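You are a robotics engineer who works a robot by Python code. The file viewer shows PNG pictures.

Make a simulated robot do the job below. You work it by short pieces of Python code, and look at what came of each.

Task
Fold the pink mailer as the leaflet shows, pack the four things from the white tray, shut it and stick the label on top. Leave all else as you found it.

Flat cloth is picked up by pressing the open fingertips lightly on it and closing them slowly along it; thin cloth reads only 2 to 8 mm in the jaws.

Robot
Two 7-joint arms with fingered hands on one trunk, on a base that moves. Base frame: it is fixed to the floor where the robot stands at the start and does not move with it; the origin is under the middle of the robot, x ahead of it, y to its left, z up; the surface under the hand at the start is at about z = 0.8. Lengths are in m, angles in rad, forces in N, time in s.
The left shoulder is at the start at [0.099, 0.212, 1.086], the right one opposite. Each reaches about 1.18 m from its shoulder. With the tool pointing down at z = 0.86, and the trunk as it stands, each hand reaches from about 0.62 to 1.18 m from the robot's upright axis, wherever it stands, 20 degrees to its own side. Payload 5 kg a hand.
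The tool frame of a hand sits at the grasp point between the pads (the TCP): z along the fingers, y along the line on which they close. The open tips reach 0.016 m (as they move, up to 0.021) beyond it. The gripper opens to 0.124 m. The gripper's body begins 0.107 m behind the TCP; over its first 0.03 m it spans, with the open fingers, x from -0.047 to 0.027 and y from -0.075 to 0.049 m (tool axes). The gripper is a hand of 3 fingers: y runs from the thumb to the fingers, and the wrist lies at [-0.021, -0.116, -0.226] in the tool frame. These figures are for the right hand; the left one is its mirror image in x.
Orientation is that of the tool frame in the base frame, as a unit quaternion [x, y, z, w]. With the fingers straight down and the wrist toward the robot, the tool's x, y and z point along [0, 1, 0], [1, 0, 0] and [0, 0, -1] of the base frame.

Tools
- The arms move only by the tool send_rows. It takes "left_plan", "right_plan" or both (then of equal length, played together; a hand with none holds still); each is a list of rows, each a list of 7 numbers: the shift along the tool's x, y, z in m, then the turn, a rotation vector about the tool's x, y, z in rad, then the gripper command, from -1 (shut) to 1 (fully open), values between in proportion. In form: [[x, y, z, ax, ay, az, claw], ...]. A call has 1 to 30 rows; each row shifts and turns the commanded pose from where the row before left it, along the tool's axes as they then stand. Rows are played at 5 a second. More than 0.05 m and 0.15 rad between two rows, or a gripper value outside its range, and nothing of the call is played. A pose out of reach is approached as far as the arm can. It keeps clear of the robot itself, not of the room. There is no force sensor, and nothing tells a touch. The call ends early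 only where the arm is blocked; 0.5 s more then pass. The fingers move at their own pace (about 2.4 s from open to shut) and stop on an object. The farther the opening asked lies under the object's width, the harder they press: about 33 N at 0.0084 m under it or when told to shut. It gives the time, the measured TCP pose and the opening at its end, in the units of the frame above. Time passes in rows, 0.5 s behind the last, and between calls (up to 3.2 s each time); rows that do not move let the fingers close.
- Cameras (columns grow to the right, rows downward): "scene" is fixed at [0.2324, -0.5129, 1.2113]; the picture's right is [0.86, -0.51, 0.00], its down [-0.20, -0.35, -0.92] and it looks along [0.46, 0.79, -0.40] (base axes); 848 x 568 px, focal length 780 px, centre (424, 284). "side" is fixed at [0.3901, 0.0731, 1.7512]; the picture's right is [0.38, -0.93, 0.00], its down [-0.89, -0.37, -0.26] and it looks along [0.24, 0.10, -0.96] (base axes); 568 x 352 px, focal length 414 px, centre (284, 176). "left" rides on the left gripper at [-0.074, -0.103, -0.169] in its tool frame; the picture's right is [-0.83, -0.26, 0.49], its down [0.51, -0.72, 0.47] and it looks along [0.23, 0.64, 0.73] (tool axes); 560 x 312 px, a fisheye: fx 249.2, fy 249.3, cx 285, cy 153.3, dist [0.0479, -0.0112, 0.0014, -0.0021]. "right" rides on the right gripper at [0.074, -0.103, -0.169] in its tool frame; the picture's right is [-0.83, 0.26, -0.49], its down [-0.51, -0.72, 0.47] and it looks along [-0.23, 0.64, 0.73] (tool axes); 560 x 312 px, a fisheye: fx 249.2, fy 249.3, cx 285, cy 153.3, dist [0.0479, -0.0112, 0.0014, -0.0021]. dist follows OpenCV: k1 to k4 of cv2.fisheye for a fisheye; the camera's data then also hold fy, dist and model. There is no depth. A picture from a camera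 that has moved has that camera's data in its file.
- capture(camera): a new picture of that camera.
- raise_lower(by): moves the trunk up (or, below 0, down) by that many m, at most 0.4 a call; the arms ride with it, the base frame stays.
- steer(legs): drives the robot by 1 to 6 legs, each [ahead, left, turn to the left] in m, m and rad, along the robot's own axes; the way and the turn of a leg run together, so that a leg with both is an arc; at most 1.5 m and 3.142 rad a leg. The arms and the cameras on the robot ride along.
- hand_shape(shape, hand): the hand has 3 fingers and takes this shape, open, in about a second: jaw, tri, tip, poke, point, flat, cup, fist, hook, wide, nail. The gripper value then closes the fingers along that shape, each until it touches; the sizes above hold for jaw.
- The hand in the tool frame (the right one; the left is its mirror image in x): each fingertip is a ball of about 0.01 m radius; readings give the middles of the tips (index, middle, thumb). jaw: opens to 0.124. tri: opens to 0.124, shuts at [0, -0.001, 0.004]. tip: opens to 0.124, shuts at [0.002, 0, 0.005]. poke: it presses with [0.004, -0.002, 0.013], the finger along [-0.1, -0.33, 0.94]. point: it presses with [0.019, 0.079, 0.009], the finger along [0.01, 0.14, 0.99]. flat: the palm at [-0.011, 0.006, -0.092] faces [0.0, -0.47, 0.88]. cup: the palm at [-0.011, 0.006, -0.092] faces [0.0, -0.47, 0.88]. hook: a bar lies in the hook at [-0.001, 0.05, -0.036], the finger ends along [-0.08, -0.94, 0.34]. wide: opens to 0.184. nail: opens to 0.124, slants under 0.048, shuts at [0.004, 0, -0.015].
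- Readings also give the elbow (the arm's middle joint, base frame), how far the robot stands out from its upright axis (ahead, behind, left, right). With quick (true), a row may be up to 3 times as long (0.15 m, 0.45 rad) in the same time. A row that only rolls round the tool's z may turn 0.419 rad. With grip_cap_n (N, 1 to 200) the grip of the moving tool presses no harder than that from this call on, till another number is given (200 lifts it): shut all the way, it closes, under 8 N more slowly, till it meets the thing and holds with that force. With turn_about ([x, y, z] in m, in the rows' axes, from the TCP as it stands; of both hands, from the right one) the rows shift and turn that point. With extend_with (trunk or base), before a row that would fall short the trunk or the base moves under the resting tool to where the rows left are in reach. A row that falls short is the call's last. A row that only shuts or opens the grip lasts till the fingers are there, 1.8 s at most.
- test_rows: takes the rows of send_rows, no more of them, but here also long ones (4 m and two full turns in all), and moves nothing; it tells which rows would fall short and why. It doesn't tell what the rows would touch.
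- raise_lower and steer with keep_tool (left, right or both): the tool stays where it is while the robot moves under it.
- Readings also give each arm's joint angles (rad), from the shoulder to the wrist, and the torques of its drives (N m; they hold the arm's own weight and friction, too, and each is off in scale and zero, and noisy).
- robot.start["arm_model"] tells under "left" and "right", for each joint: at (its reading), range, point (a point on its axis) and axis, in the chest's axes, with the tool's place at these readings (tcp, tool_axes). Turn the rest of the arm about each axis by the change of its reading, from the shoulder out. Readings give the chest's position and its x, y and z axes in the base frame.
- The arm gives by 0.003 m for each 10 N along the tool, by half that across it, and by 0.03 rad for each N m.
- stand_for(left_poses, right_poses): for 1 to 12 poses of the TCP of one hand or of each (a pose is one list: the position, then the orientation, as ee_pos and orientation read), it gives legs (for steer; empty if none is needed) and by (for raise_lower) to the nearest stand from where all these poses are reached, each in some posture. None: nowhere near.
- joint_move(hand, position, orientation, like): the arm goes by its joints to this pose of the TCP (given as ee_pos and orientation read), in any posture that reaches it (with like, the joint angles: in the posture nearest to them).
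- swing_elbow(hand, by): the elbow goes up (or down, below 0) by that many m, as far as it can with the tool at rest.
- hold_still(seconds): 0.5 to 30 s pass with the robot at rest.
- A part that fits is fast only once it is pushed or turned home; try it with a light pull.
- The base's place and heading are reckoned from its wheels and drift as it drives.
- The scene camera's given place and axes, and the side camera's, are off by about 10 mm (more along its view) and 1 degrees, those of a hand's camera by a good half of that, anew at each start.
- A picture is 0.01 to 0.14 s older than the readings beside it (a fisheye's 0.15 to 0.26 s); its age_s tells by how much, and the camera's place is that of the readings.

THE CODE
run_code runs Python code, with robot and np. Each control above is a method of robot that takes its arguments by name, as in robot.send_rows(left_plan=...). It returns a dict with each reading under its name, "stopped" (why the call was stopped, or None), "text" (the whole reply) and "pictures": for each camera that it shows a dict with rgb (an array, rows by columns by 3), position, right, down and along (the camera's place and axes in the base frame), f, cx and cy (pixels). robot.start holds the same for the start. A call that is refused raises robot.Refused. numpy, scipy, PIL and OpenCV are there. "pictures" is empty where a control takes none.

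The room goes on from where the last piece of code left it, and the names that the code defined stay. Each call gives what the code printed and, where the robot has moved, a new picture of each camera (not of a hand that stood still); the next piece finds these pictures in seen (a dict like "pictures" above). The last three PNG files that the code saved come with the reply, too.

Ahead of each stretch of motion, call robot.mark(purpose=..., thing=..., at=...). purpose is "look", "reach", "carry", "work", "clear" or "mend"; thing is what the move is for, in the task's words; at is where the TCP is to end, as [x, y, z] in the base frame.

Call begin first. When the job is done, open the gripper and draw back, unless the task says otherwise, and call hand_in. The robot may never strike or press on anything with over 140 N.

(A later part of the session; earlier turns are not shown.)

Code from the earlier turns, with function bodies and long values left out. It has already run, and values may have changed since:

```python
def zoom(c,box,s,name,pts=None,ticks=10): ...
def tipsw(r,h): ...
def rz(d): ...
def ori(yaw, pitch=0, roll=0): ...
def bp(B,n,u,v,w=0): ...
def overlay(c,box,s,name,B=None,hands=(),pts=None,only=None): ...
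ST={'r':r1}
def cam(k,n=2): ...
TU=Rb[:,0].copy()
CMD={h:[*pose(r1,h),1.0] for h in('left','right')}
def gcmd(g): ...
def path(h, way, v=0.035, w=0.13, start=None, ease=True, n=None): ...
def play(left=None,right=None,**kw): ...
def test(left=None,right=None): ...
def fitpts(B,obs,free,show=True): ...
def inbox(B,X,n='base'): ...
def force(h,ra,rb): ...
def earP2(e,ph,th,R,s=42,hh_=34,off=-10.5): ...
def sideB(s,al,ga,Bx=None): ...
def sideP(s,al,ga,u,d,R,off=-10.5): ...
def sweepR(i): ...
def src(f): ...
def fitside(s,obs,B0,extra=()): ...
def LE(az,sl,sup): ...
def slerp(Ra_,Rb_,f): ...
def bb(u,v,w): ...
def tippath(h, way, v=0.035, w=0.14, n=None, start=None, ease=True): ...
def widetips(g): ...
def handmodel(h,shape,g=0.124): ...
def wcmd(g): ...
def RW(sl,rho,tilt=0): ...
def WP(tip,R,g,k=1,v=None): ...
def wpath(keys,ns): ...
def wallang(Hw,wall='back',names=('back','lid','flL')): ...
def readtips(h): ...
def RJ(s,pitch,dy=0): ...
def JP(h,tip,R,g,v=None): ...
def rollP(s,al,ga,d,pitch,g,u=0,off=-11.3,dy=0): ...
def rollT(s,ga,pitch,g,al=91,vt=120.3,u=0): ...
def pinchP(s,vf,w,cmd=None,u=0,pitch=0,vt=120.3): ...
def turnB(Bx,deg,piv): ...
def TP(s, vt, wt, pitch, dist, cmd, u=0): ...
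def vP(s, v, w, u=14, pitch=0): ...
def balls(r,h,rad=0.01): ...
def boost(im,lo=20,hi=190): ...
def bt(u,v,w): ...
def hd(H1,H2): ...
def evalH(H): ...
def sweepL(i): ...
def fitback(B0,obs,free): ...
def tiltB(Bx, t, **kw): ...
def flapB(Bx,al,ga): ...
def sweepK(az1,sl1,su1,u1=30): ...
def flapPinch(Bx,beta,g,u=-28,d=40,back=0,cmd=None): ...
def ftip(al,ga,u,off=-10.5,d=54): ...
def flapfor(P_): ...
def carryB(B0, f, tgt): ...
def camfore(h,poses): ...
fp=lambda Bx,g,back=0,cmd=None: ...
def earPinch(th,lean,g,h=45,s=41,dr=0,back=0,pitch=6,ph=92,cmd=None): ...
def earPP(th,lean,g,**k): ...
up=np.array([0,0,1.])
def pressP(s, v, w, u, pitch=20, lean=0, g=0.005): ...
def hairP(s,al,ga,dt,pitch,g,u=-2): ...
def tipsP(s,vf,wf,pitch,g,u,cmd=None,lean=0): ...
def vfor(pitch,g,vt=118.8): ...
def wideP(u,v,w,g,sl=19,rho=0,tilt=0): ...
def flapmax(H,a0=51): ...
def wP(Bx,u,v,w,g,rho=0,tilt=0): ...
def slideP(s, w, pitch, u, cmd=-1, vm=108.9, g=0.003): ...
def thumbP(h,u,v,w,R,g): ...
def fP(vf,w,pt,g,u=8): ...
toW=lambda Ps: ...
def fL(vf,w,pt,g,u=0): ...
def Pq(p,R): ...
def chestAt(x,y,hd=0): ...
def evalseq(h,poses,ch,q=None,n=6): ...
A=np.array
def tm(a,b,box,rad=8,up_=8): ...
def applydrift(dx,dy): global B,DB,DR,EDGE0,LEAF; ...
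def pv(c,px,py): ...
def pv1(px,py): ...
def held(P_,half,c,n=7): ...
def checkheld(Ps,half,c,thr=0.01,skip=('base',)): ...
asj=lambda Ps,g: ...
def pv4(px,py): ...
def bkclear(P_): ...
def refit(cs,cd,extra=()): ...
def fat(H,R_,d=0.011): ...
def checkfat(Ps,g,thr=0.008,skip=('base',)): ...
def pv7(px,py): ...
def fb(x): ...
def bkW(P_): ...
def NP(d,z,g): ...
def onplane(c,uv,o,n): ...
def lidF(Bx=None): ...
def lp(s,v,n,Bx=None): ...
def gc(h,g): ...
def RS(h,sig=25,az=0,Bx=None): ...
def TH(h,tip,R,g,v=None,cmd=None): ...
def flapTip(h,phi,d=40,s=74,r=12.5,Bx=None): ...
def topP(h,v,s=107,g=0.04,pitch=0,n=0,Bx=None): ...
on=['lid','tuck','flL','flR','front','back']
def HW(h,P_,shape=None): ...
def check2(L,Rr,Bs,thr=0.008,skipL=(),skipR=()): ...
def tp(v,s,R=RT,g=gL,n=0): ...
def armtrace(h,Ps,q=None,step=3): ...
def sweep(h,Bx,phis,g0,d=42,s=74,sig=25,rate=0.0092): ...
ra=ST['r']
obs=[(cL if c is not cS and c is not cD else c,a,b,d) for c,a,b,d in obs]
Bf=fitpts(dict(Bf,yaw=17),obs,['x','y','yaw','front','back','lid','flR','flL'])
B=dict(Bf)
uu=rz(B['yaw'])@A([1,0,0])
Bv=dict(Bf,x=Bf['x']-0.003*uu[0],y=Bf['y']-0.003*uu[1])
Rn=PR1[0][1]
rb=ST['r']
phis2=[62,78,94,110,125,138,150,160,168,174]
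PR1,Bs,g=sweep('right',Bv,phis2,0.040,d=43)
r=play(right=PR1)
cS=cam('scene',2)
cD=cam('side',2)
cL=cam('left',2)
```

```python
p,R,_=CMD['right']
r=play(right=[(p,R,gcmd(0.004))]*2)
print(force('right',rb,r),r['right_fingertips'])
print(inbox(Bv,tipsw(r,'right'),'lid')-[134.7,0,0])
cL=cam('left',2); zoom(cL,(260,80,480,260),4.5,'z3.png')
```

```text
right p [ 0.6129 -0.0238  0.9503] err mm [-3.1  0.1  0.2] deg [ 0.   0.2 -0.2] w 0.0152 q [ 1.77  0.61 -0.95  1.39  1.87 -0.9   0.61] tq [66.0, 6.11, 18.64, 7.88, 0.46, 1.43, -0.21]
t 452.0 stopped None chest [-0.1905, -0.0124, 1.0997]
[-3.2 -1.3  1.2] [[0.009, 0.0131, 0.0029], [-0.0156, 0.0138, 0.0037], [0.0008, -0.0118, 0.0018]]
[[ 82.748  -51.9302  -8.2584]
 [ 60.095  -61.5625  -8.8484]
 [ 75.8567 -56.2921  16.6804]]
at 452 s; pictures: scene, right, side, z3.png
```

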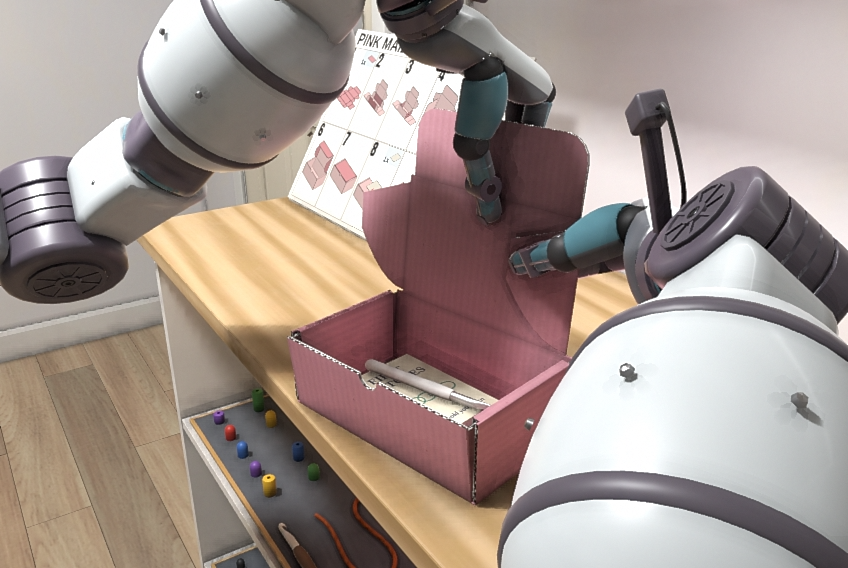

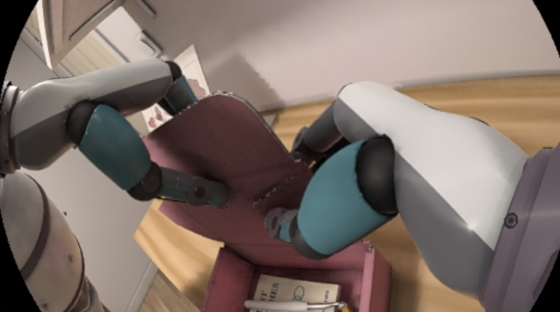

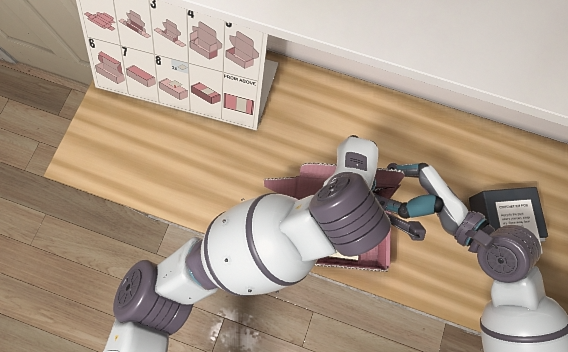

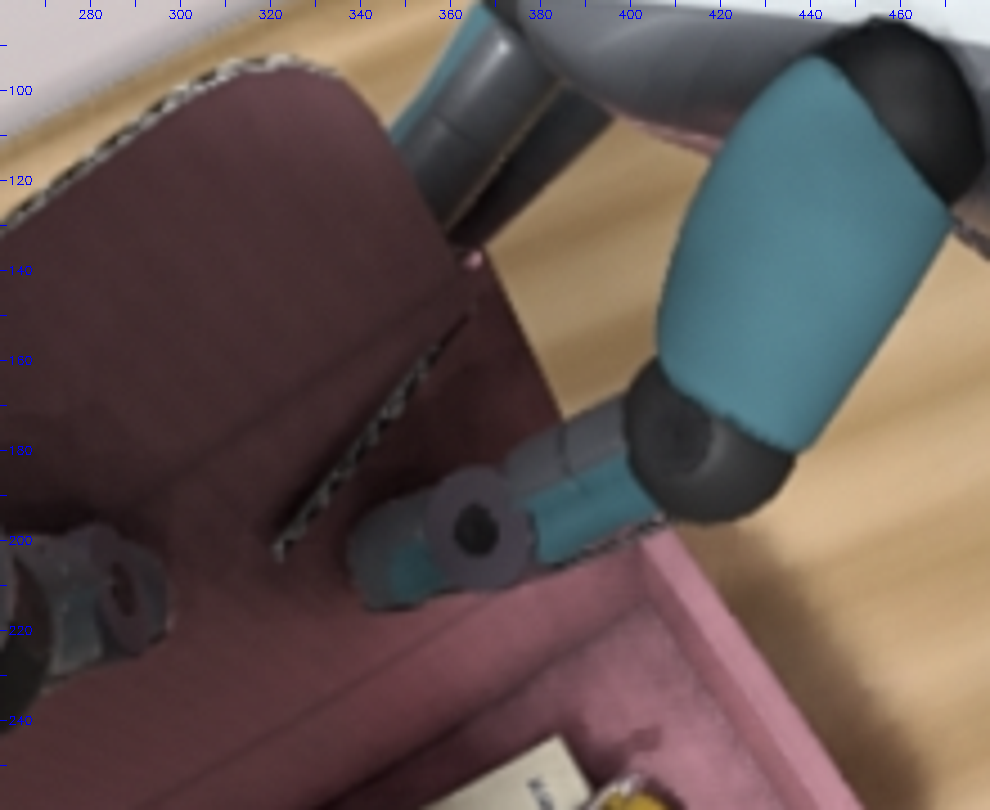

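```python
Rn=RS('right',25,0,Bv)
way=[(160,0.02),(140,0.034),(115,0.046),(92,0.052)]
Ps=[TH('right',flapTip('right',ph,44,75,Bx=Bv),Rn,g) for ph,g in way]
Ps+=[TH('right',lp(84,-124,42,Bv),RS('right',29,0,Bv),0.052),TH('right',lp(100,-136,40,Bv),RS('right',35,0,Bv),0.052),TH('right',lp(112,-140,38,Bv),RS('right',39,0,Bv),0.052)]
robot.mark(purpose='clear',thing='right lid flap of the pink mailer',at=[float(v) for v in Ps[-1][0]])
r=play(right=Ps)
cS=cam('scene',3); cD=cam('side',3); cL=cam('left',3); cR=cam('right',3)
overlay(cS,(400,130,680,420),3.3,'z1.png',B=dict(Bf,flR=85),only=on); overlay(cL,(260,80,480,280),4.5,'z3.png',B=dict(Bf,flR=85),only=on); overlay(cR,(120,110,380,312),4,'z2.png',B=dict(Bf,flR=85),only=on)
```

```text
right p [ 0.6458 -0.1028  0.988 ] err mm [ 0.6  0.1 -0.7] deg [-0.1  0.1 -0.2] w 0.0515 q [ 1.92  0.63 -0.98  1.26  1.81 -1.11  0.51] tq [68.16, 4.57, 18.68, 5.92, 0.74, 1.05, -0.08]
t 454.5 stopped None chest [-0.1911, -0.0135, 1.0998]
at 455 s; pictures: scene, right, side, z1.png, z3.png, z2.png
```

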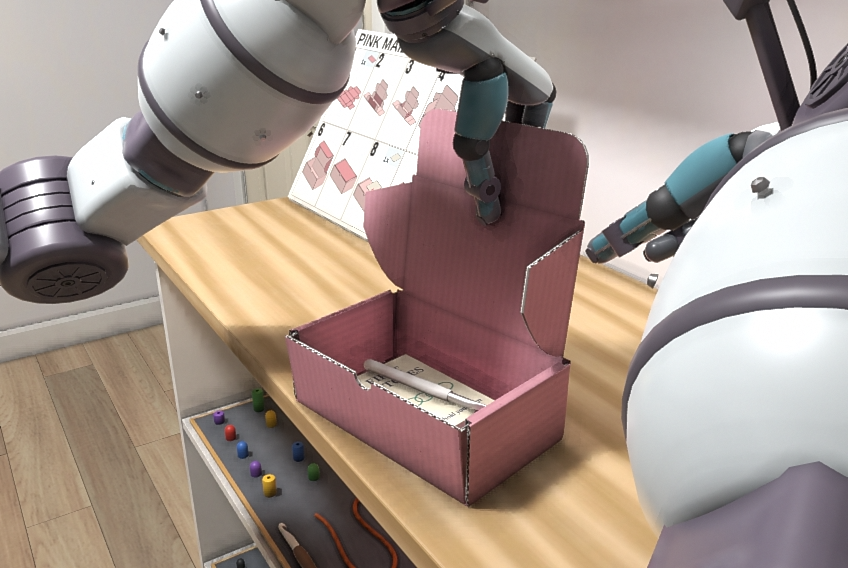

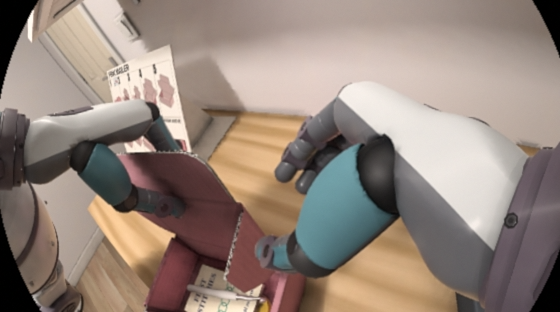

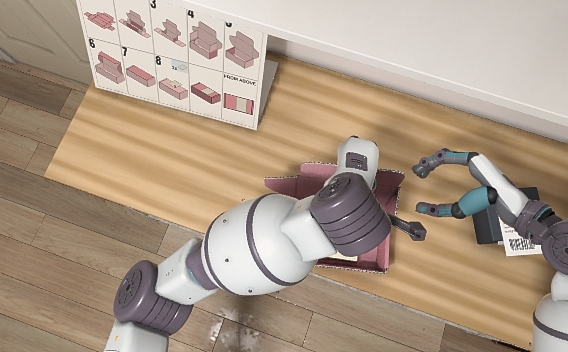

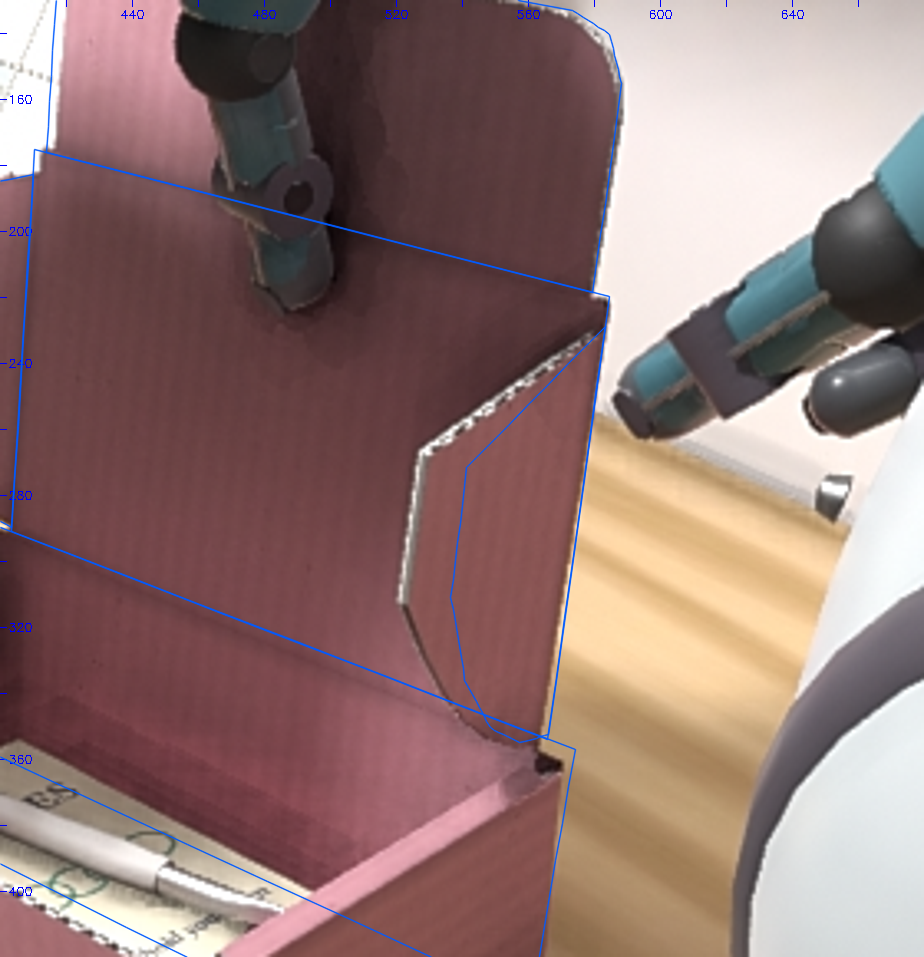

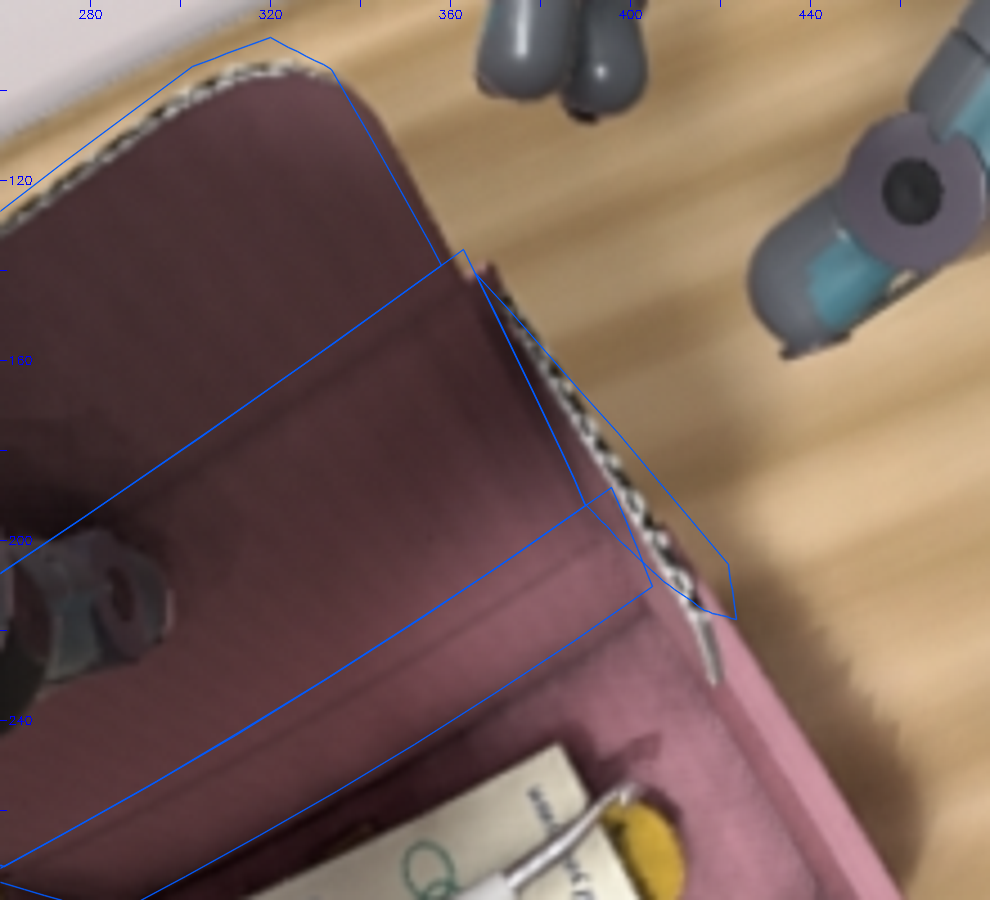

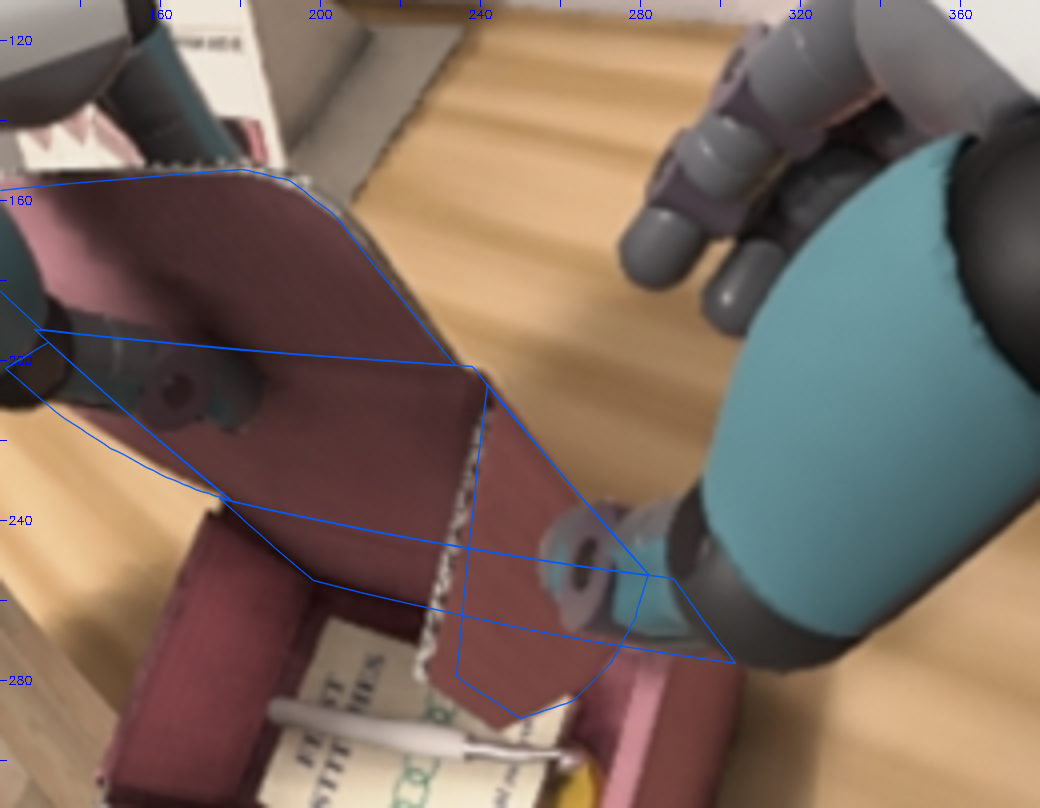

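```python
obs=[(cS,'base',(-61.3,-108.5),(468,504)),(cS,'base',(61.3,-108.5),(562,438)),(cS,'front',(-134.5,-105),(463,430)),(cS,'front',(-134.5,105),(286.5,336)),(cS,'back',(134.7,105),(398,290)),(cS,'back',(134.7,-105),(570,361)),(cS,'flR',(224,-160.5),(527.5,266.5)),(cS,'flR',(192,-160.5),(522,312)),(cS,'lid',(253.5,-96.7),(584,221)),(cS,'flL',(224,160.5),(364,191.5)),(cS,'lid',(253.5,96.7),(412.5,175)),(cD,'flL',(224,160.5),(264.5,179)),(cR,'flR',(224,-160.5),(225.5,279)),(cR,'lid',(253.5,-96.7),(239,202)),(cL,'flR',(224,-160.5),(415,216)),(cL,'lid',(253.5,-96.7),(368,138))]
Bf=fitpts(dict(Bf,flR=95),obs,['x','y','yaw','front','back','lid','flR','flL']); B=dict(Bf)
uu=rz(B['yaw'])@A([1,0,0]); vv=rz(B['yaw'])@A([0,1,0])
Bm=dict(B,lid=B['lid']-3)
RTn=ori(B['yaw'],-5)
def ST_(h,s,v,n,R,g,Bx,vel=None): return TH(h,lp(s,v,n,Bx),R,g,vel)
p,R,g=CMD['left']
PL=[(p+up*0.007,R,wcmd(0.012)),(p+up*0.011,R,wcmd(0.024)),(p+up*0.018+vv*0.006,R,wcmd(0.036))]
wayL=[ST_('left',134,45,33,slerp(R,RS('left',25,0,Bm),0.15),0.05,Bm),ST_('left',138,118,30,RS('left',58,0,Bm),0.05,Bm),ST_('left',130,143,-8,RS('left',42,0,Bm),0.045,Bm),ST_('left',106,148,-33,RS('left',31,0,Bm),0.04,Bm,0.025),ST_('left',76,143,-32,RS('left',25,0,Bm),0.04,Bm,0.02)]
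PL+=path('left',wayL,start=PL[-1],v=0.033,w=0.13)
wayR=[ST_('right',134,-128,36,RS('right',52,0,Bm),0.052,Bm),ST_('right',140,-70,35,RS('right',76,0,Bm),0.052,Bm),(lp(130,-12,0,Bm),RTn,gcmd(0.05)),(lp(112,8,0,Bm),RTn,gcmd(0.045),0.015)]
PR=[tuple(CMD['right'])]*3+path('right',wayR,v=0.025,w=0.11)
print(len(PL),len(PR)); check2(PL,PR,B,thr=0.010); check2(PL[3:],PR[3:],dict(B,lid=-4),thr=0.010); test(left=PL,right=PR)
```

```text
{'x': 0.5241, 'y': 0.01, 'yaw': 16.0, 'front': 84.5, 'back': 81.9, 'lid': 1.2, 'flR': 93.1, 'flL': 2.4} res [2.6 0.5 2.1 0.8 0.8 1.9 2.2 4.5 0.4 0.5 0.2 0.4 2.4 3.  0.3 1.5]
14 15
left 15 {'index/lid': (4.7, 0), 'index/tuck': (7.9, 0), 'middle/lid': (7.4, 0), 'thumb/lid': (3.6, 0), 'thumb/tuck': (7.1, 0)}
   q range [ 1.3   0.27 -0.78  1.55  0.51 -1.93  0.87] [ 1.89  0.64 -0.21  1.71  1.11 -1.13  1.15]
right 15 {}
   q range [ 1.92  0.36 -1.39  1.22  1.21 -1.39  0.5 ] [ 2.28  0.63 -0.98  1.42  1.81 -1.11  0.78]
camfore 112 112
left 12 {'index/tuck': (9.7, 0)}
   q range [ 1.28  0.3  -0.66  1.58  0.55 -1.93  0.87] [ 1.83  0.55 -0.1   1.71  1.04 -1.23  1.1 ]
right 12 {}
   q range [ 1.96  0.36 -1.39  1.22  1.22 -1.39  0.53] [ 2.28  0.62 -1.01  1.42  1.77 -1.14  0.78]
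camfore 112 112
every row is in reach
left fingertips at the last pose, as now bent (base frame): [[0.633, 0.186, 0.945], [0.627, 0.195, 0.924], [0.615, 0.185, 0.943]]
right fingertips at the last pose, as now bent (base frame): [[0.641, 0.06, 0.976], [0.647, 0.037, 0.976], [0.573, 0.032, 0.985]]
at 455 s; pictures: scene, side
```

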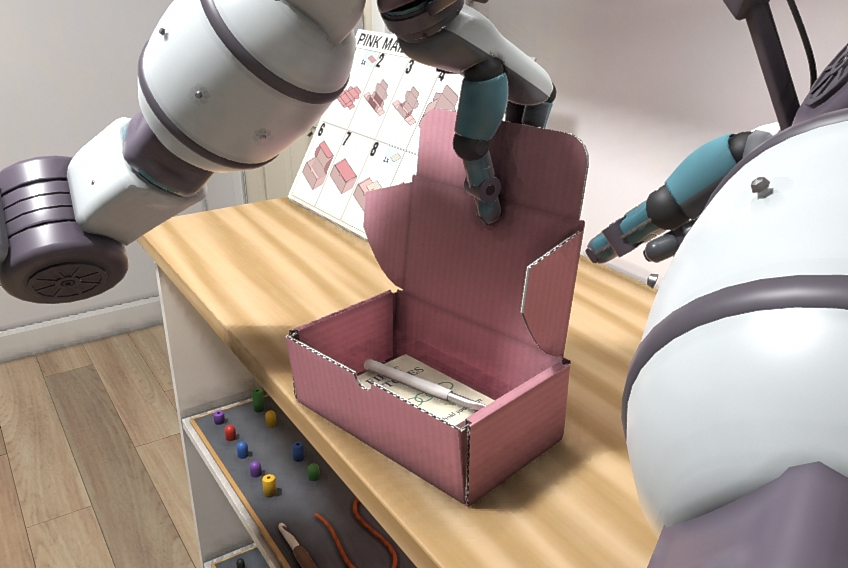

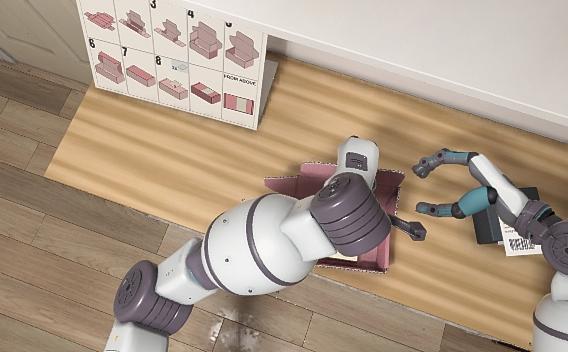

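```python
p,R,g=CMD['left']
PL[:3]=[(p+up*0.002,R,wcmd(0.02)),(p+up*0.010+uu*0.003,R,wcmd(0.032)),(p+up*0.018+vv*0.006+uu*0.005,R,wcmd(0.044))]
robot.mark(purpose='reach',thing='lid and left lid flap of the pink mailer',at=[float(v) for v in PL[-1][0]])
r=play(left=PL,right=PR,grip_cap_n=20)
cS=cam('scene',3); cD=cam('side',3); cL=cam('left',3); cR=cam('right',3)
overlay(cD,(230,110,450,290),4.5,'z1.png',B=B,only=on); overlay(cL,(160,60,560,312),2.5,'z3.png',B=B,only=on); overlay(cR,(20,20,420,312),2.5,'z2.png',B=B,only=on)
```

```text
left p [0.6227 0.191  0.9401] err mm [-1.8 -0.8 -0.4] deg [-0.1  0.1 -0.2] w 0.0402 q [ 1.28  0.42 -0.03  1.69  1.   -1.3   1.03] tq [35.41, 12.61, 9.75, 11.42, 0.43, 1.93, -0.19]
right p [0.6087 0.0419 0.9855] err mm [-0.5 -0.8  0.7] deg [0.2 0.1 0. ] w 0.0452 q [ 2.28  0.36 -1.41  1.42  1.23 -1.37  0.78] tq [68.73, 0.78, 19.97, -0.14, -0.4, 0.69, -0.02]
t 458.7 stopped None chest [-0.1893, -0.0134, 1.0993]
at 459 s; pictures: scene, right, left, side, z1.png, z3.png, z2.png
```

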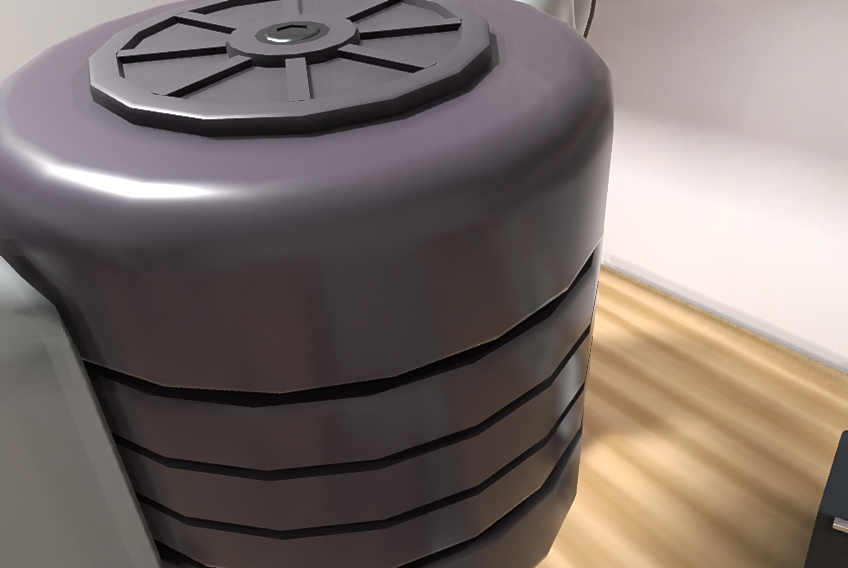

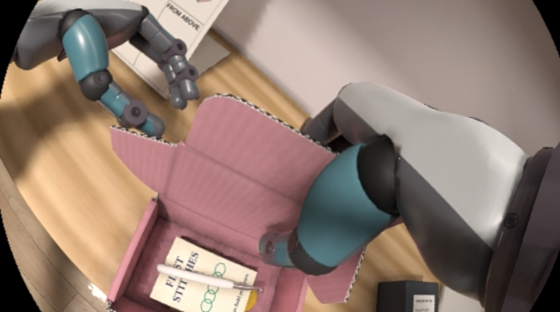

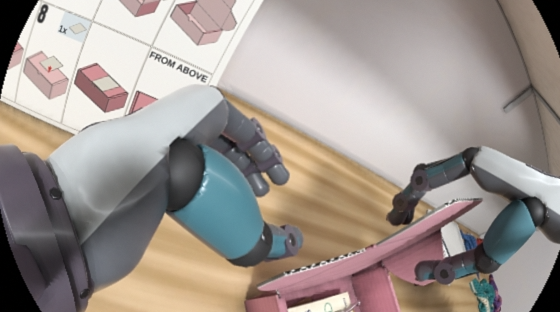

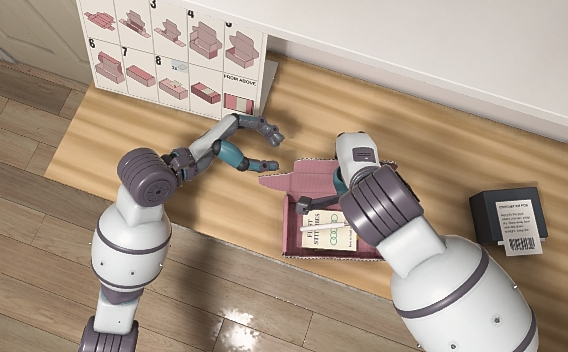

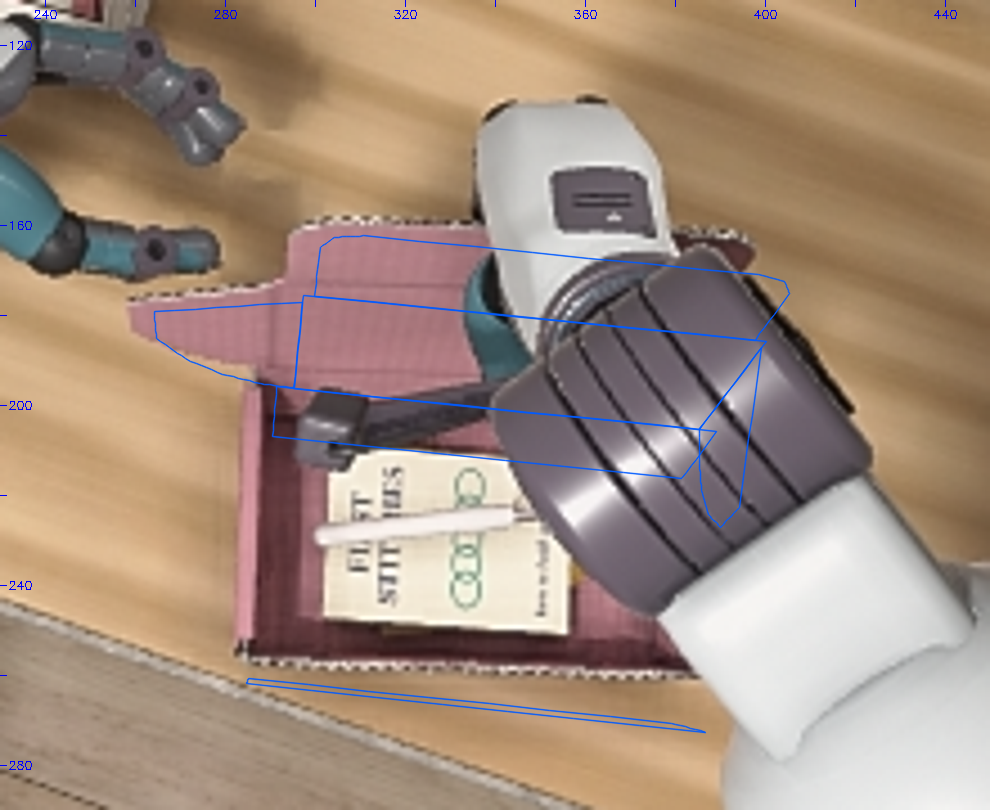

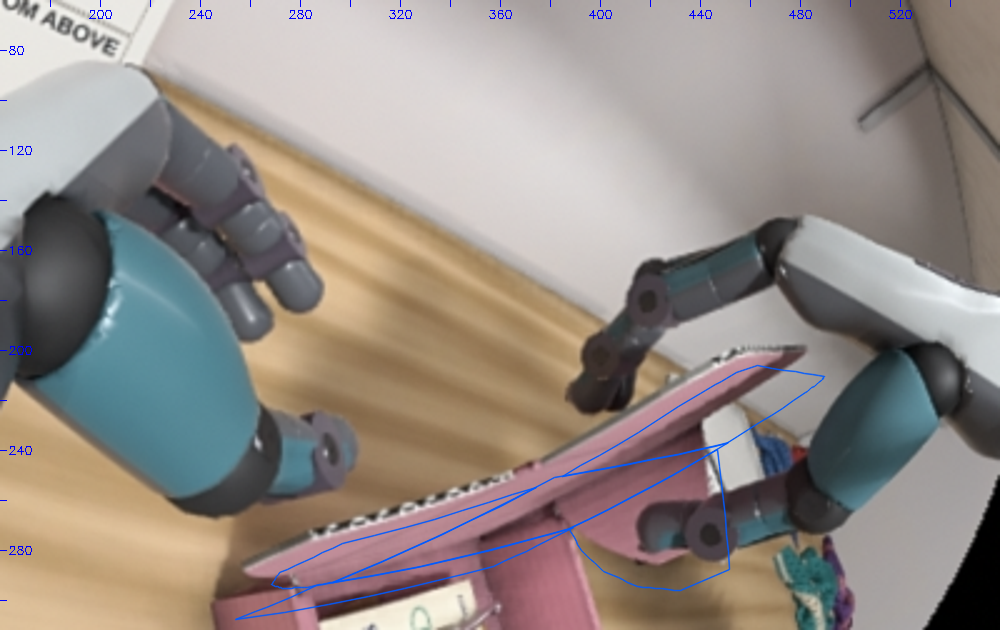

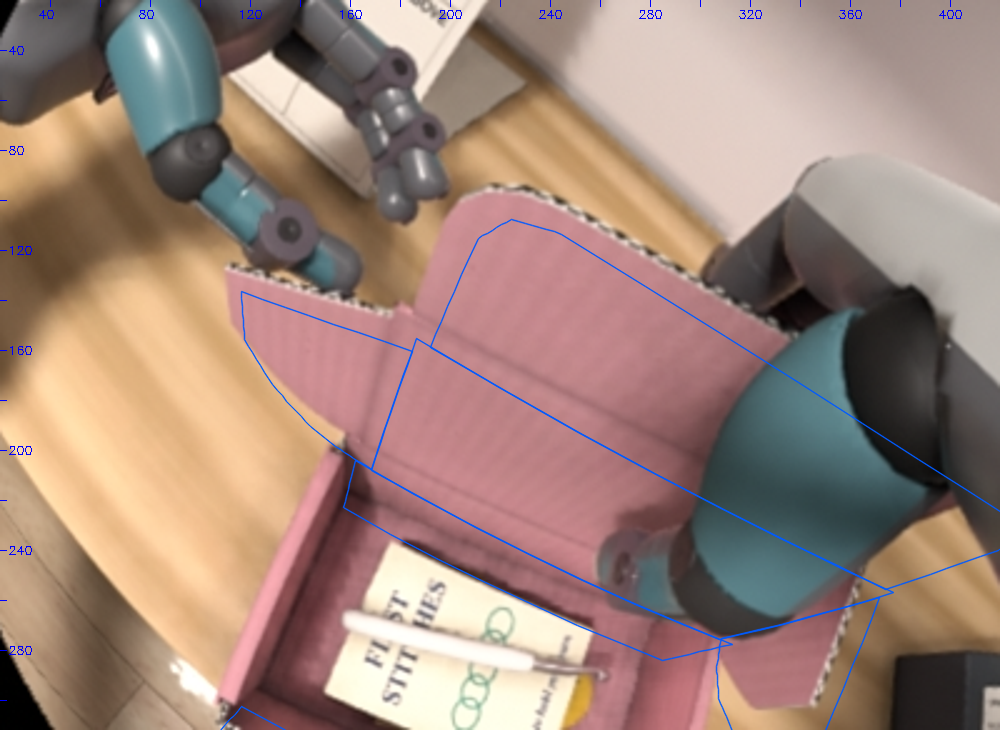

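```python
obs=[(cD,'flL',(224,160.5),(258.5,176.5)),(cD,'lid',(253.5,96.7),(291,173)),(cD,'front',(-134.5,105),(282.7,256.5)),(cR,'flL',(224,160.5),(111.5,126.5)),(cR,'lid',(253.5,96.7),(181,141.5)),(cR,'back',(134.7,105),(158,194)),(cR,'flR',(224,-160.5),(345.5,301.5)),(cL,'flL',(224,160.5),(285.5,272)),(cL,'flL',(192,160.5),(257.5,287)),(cL,'lid',(253.5,96.7),(372,245)),(cD,'tuck',(316,-87),(396,162.5)),(cD,'tuck',(316,87),(295.5,160))]
Bf=fitpts(dict(B,yaw=20),obs,['x','y','yaw','front','lid','flR','flL','tuck'])
print(inbox(Bf,tipsw(r,'left'),'lid')-[134.7,0,0],inbox(Bf,tipsw(r,'right'),'lid')-[134.7,0,0],r['right_elbow'])
overlay(cD,(230,110,450,290),4.5,'z1.png',B=Bf,only=on+['outL']); overlay(cL,(160,60,560,312),2.5,'z3.png',B=Bf,only=on+['outL']); overlay(cR,(80,60,400,312),3.2,'z2.png',B=Bf,only=on+['outL','inL'])
```

```text
{'x': 0.5365, 'y': 0.0192, 'yaw': 19.8, 'front': 86.9, 'lid': 1.9, 'flR': 91.8, 'flL': 1.2, 'tuck': 1.9} res [0.7 1.6 2.2 1.7 2.2 0.6 0.6 2.6 2.8 1.3 2.  2.6]
[[ 76.0747 122.2064 -88.6673]
 [ 54.6901 132.2289 -88.8407]
 [ 73.1047 131.5365 -29.1412]] [[106.6619   2.3798 -25.136 ]
 [106.4307 -20.123  -24.4572]
 [107.9501  -0.1178  40.7114]] [0.2811, -0.3659, 1.1304]
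at 459 s; pictures: z1.png, z3.png, z2.png
```

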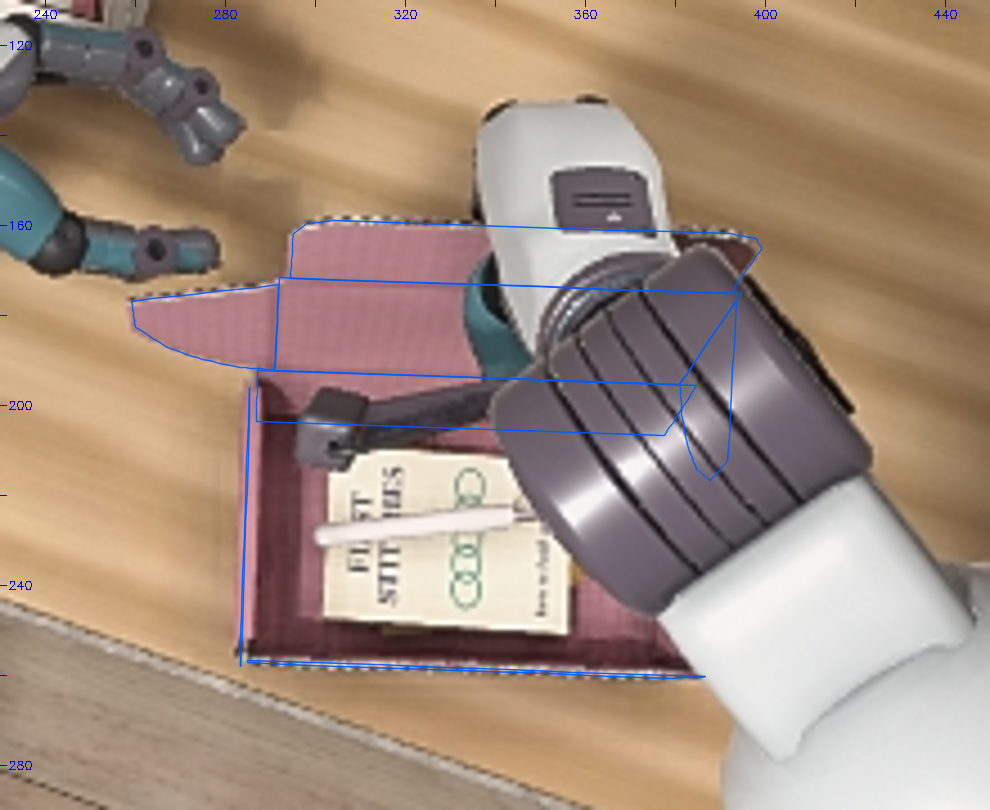

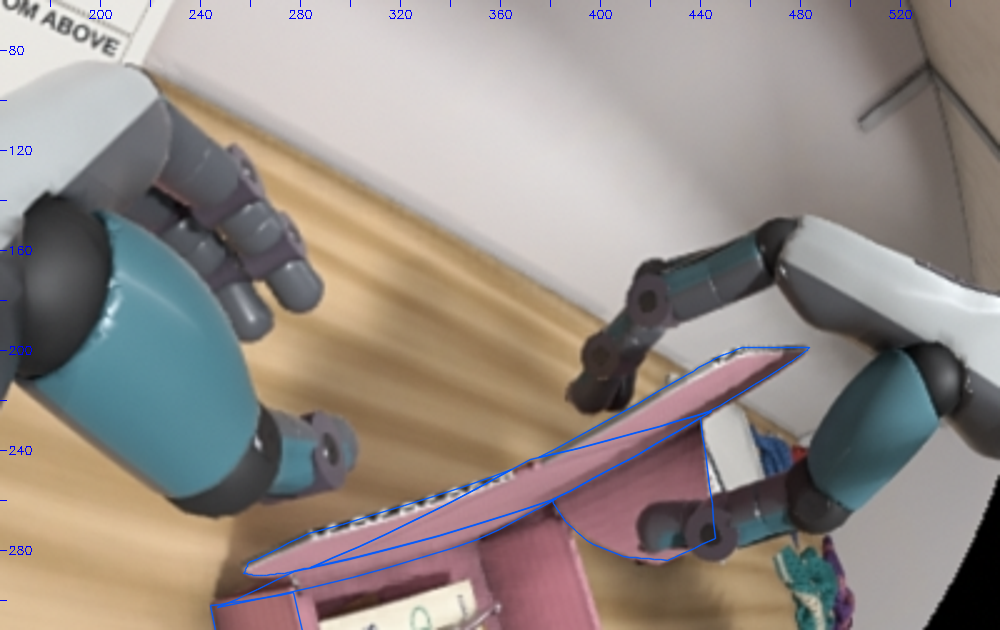

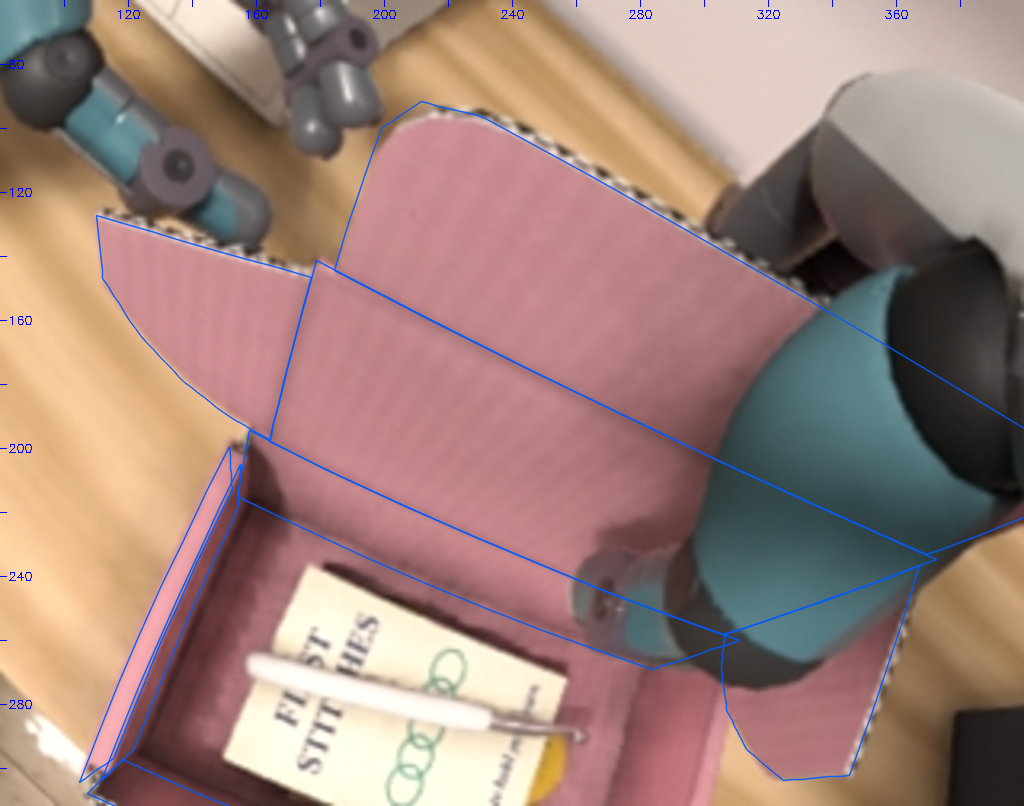

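```python
B=dict(Bf); uu=rz(B['yaw'])@A([1,0,0]); vv=rz(B['yaw'])@A([0,1,0])
RTn=ori(B['yaw']-1,-8)
pT=lp(106,8,-3.5)-RTn[:,2]*0.005
PR=path('right',[(pT,RTn,-1.0)],n=3,ease=False); PR=[(p,R,gcmd(g)) for (p,R,_),g in zip(PR,(0.035,0.025,0.015))]+[(pT,RTn,-1.0)]
Bv=dict(B,lid=B['lid']-2)
PL=path('left',[TH('left',lp(74,140,-27,Bv),RS('left',25,0,Bv),0.04)],n=4,ease=False)
robot.mark(purpose='reach',thing='lid and left lid flap of the pink mailer',at=[float(v) for v in pT])
r=play(left=PL,right=PR)
r=play(right=[(pT,RTn,-1.0)]); ra=r; print(r['right_fingertips'])
Ps=[(pT-up*0.008*f,RTn,-1.0) for f in (0.4,0.75,1.0)]
robot.mark(purpose='work',thing='lid of the pink mailer',at=[float(v) for v in Ps[-1][0]])
r=play(right=Ps); print(force('right',ra,r),r['right_fingertips'])
cD=cam('side',3); cL=cam('left',3); cR=cam('right',3)
overlay(cD,(230,110,450,290),4.5,'z1.png',B=Bv,only=on+['outL']); overlay(cL,(160,60,560,312),2.5,'z3.png',B=Bv,only=on+['outL']); overlay(cR,(80,60,400,312),3.2,'z2.png',B=Bv,only=on+['outL','inL'])
```

```text
left p [0.6182 0.2012 0.9412] err mm [-0.6 -0.8 -0.2] deg [-0.2  0.2 -0.2] w 0.0402 q [ 1.24  0.43 -0.01  1.75  0.93 -1.27  1.09] tq [34.51, 12.38, 9.51, 11.38, 0.41, 1.9, -0.22]
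right p [0.6155 0.0563 0.9844] err mm [-0.4  0.  -0. ] deg [0.  0.1 0.2] w 0.009 q [ 2.28  0.31 -1.4   1.33  1.28 -1.39  0.69] tq [69.49, 0.85, 18.28, 0.73, -0.37, 0.83, -0.04]
t 459.9 stopped None chest [-0.1892, -0.0133, 1.0992]
right p [0.6156 0.0564 0.9841] err mm [-0.3  0.1 -0.3] deg [ 0.2 -0.1  0.2] w 0.0 q [ 2.28  0.31 -1.4   1.33  1.28 -1.38  0.69] tq [71.03, 1.61, 19.37, 0.45, -0.29, 0.82, -0.1]
t 461.0 stopped None chest [-0.1891, -0.0133, 1.0992]
[[0.0076, 0.0055, 0.0049], [-0.0156, 0.0063, 0.0052], [0.0002, -0.012, 0.0037]]
right p [0.6165 0.0576 0.9833] err mm [0.6 1.3 6.9] deg [ 0.3 -0.1  0.1] w 0.0 q [ 2.28  0.31 -1.4   1.33  1.27 -1.38  0.7 ] tq [56.59, 0.93, 13.37, 1.96, 0.27, 0.12, -0.18]
t 461.6 stopped None chest [-0.1906, -0.0128, 1.0996]
[-1.1 -2.4 15.7] [[0.0085, 0.0051, 0.005], [-0.0156, 0.0063, 0.0052], [0.0002, -0.012, 0.0037]]
at 462 s; pictures: scene, right, left, side, z1.png, z3.png, z2.png
```

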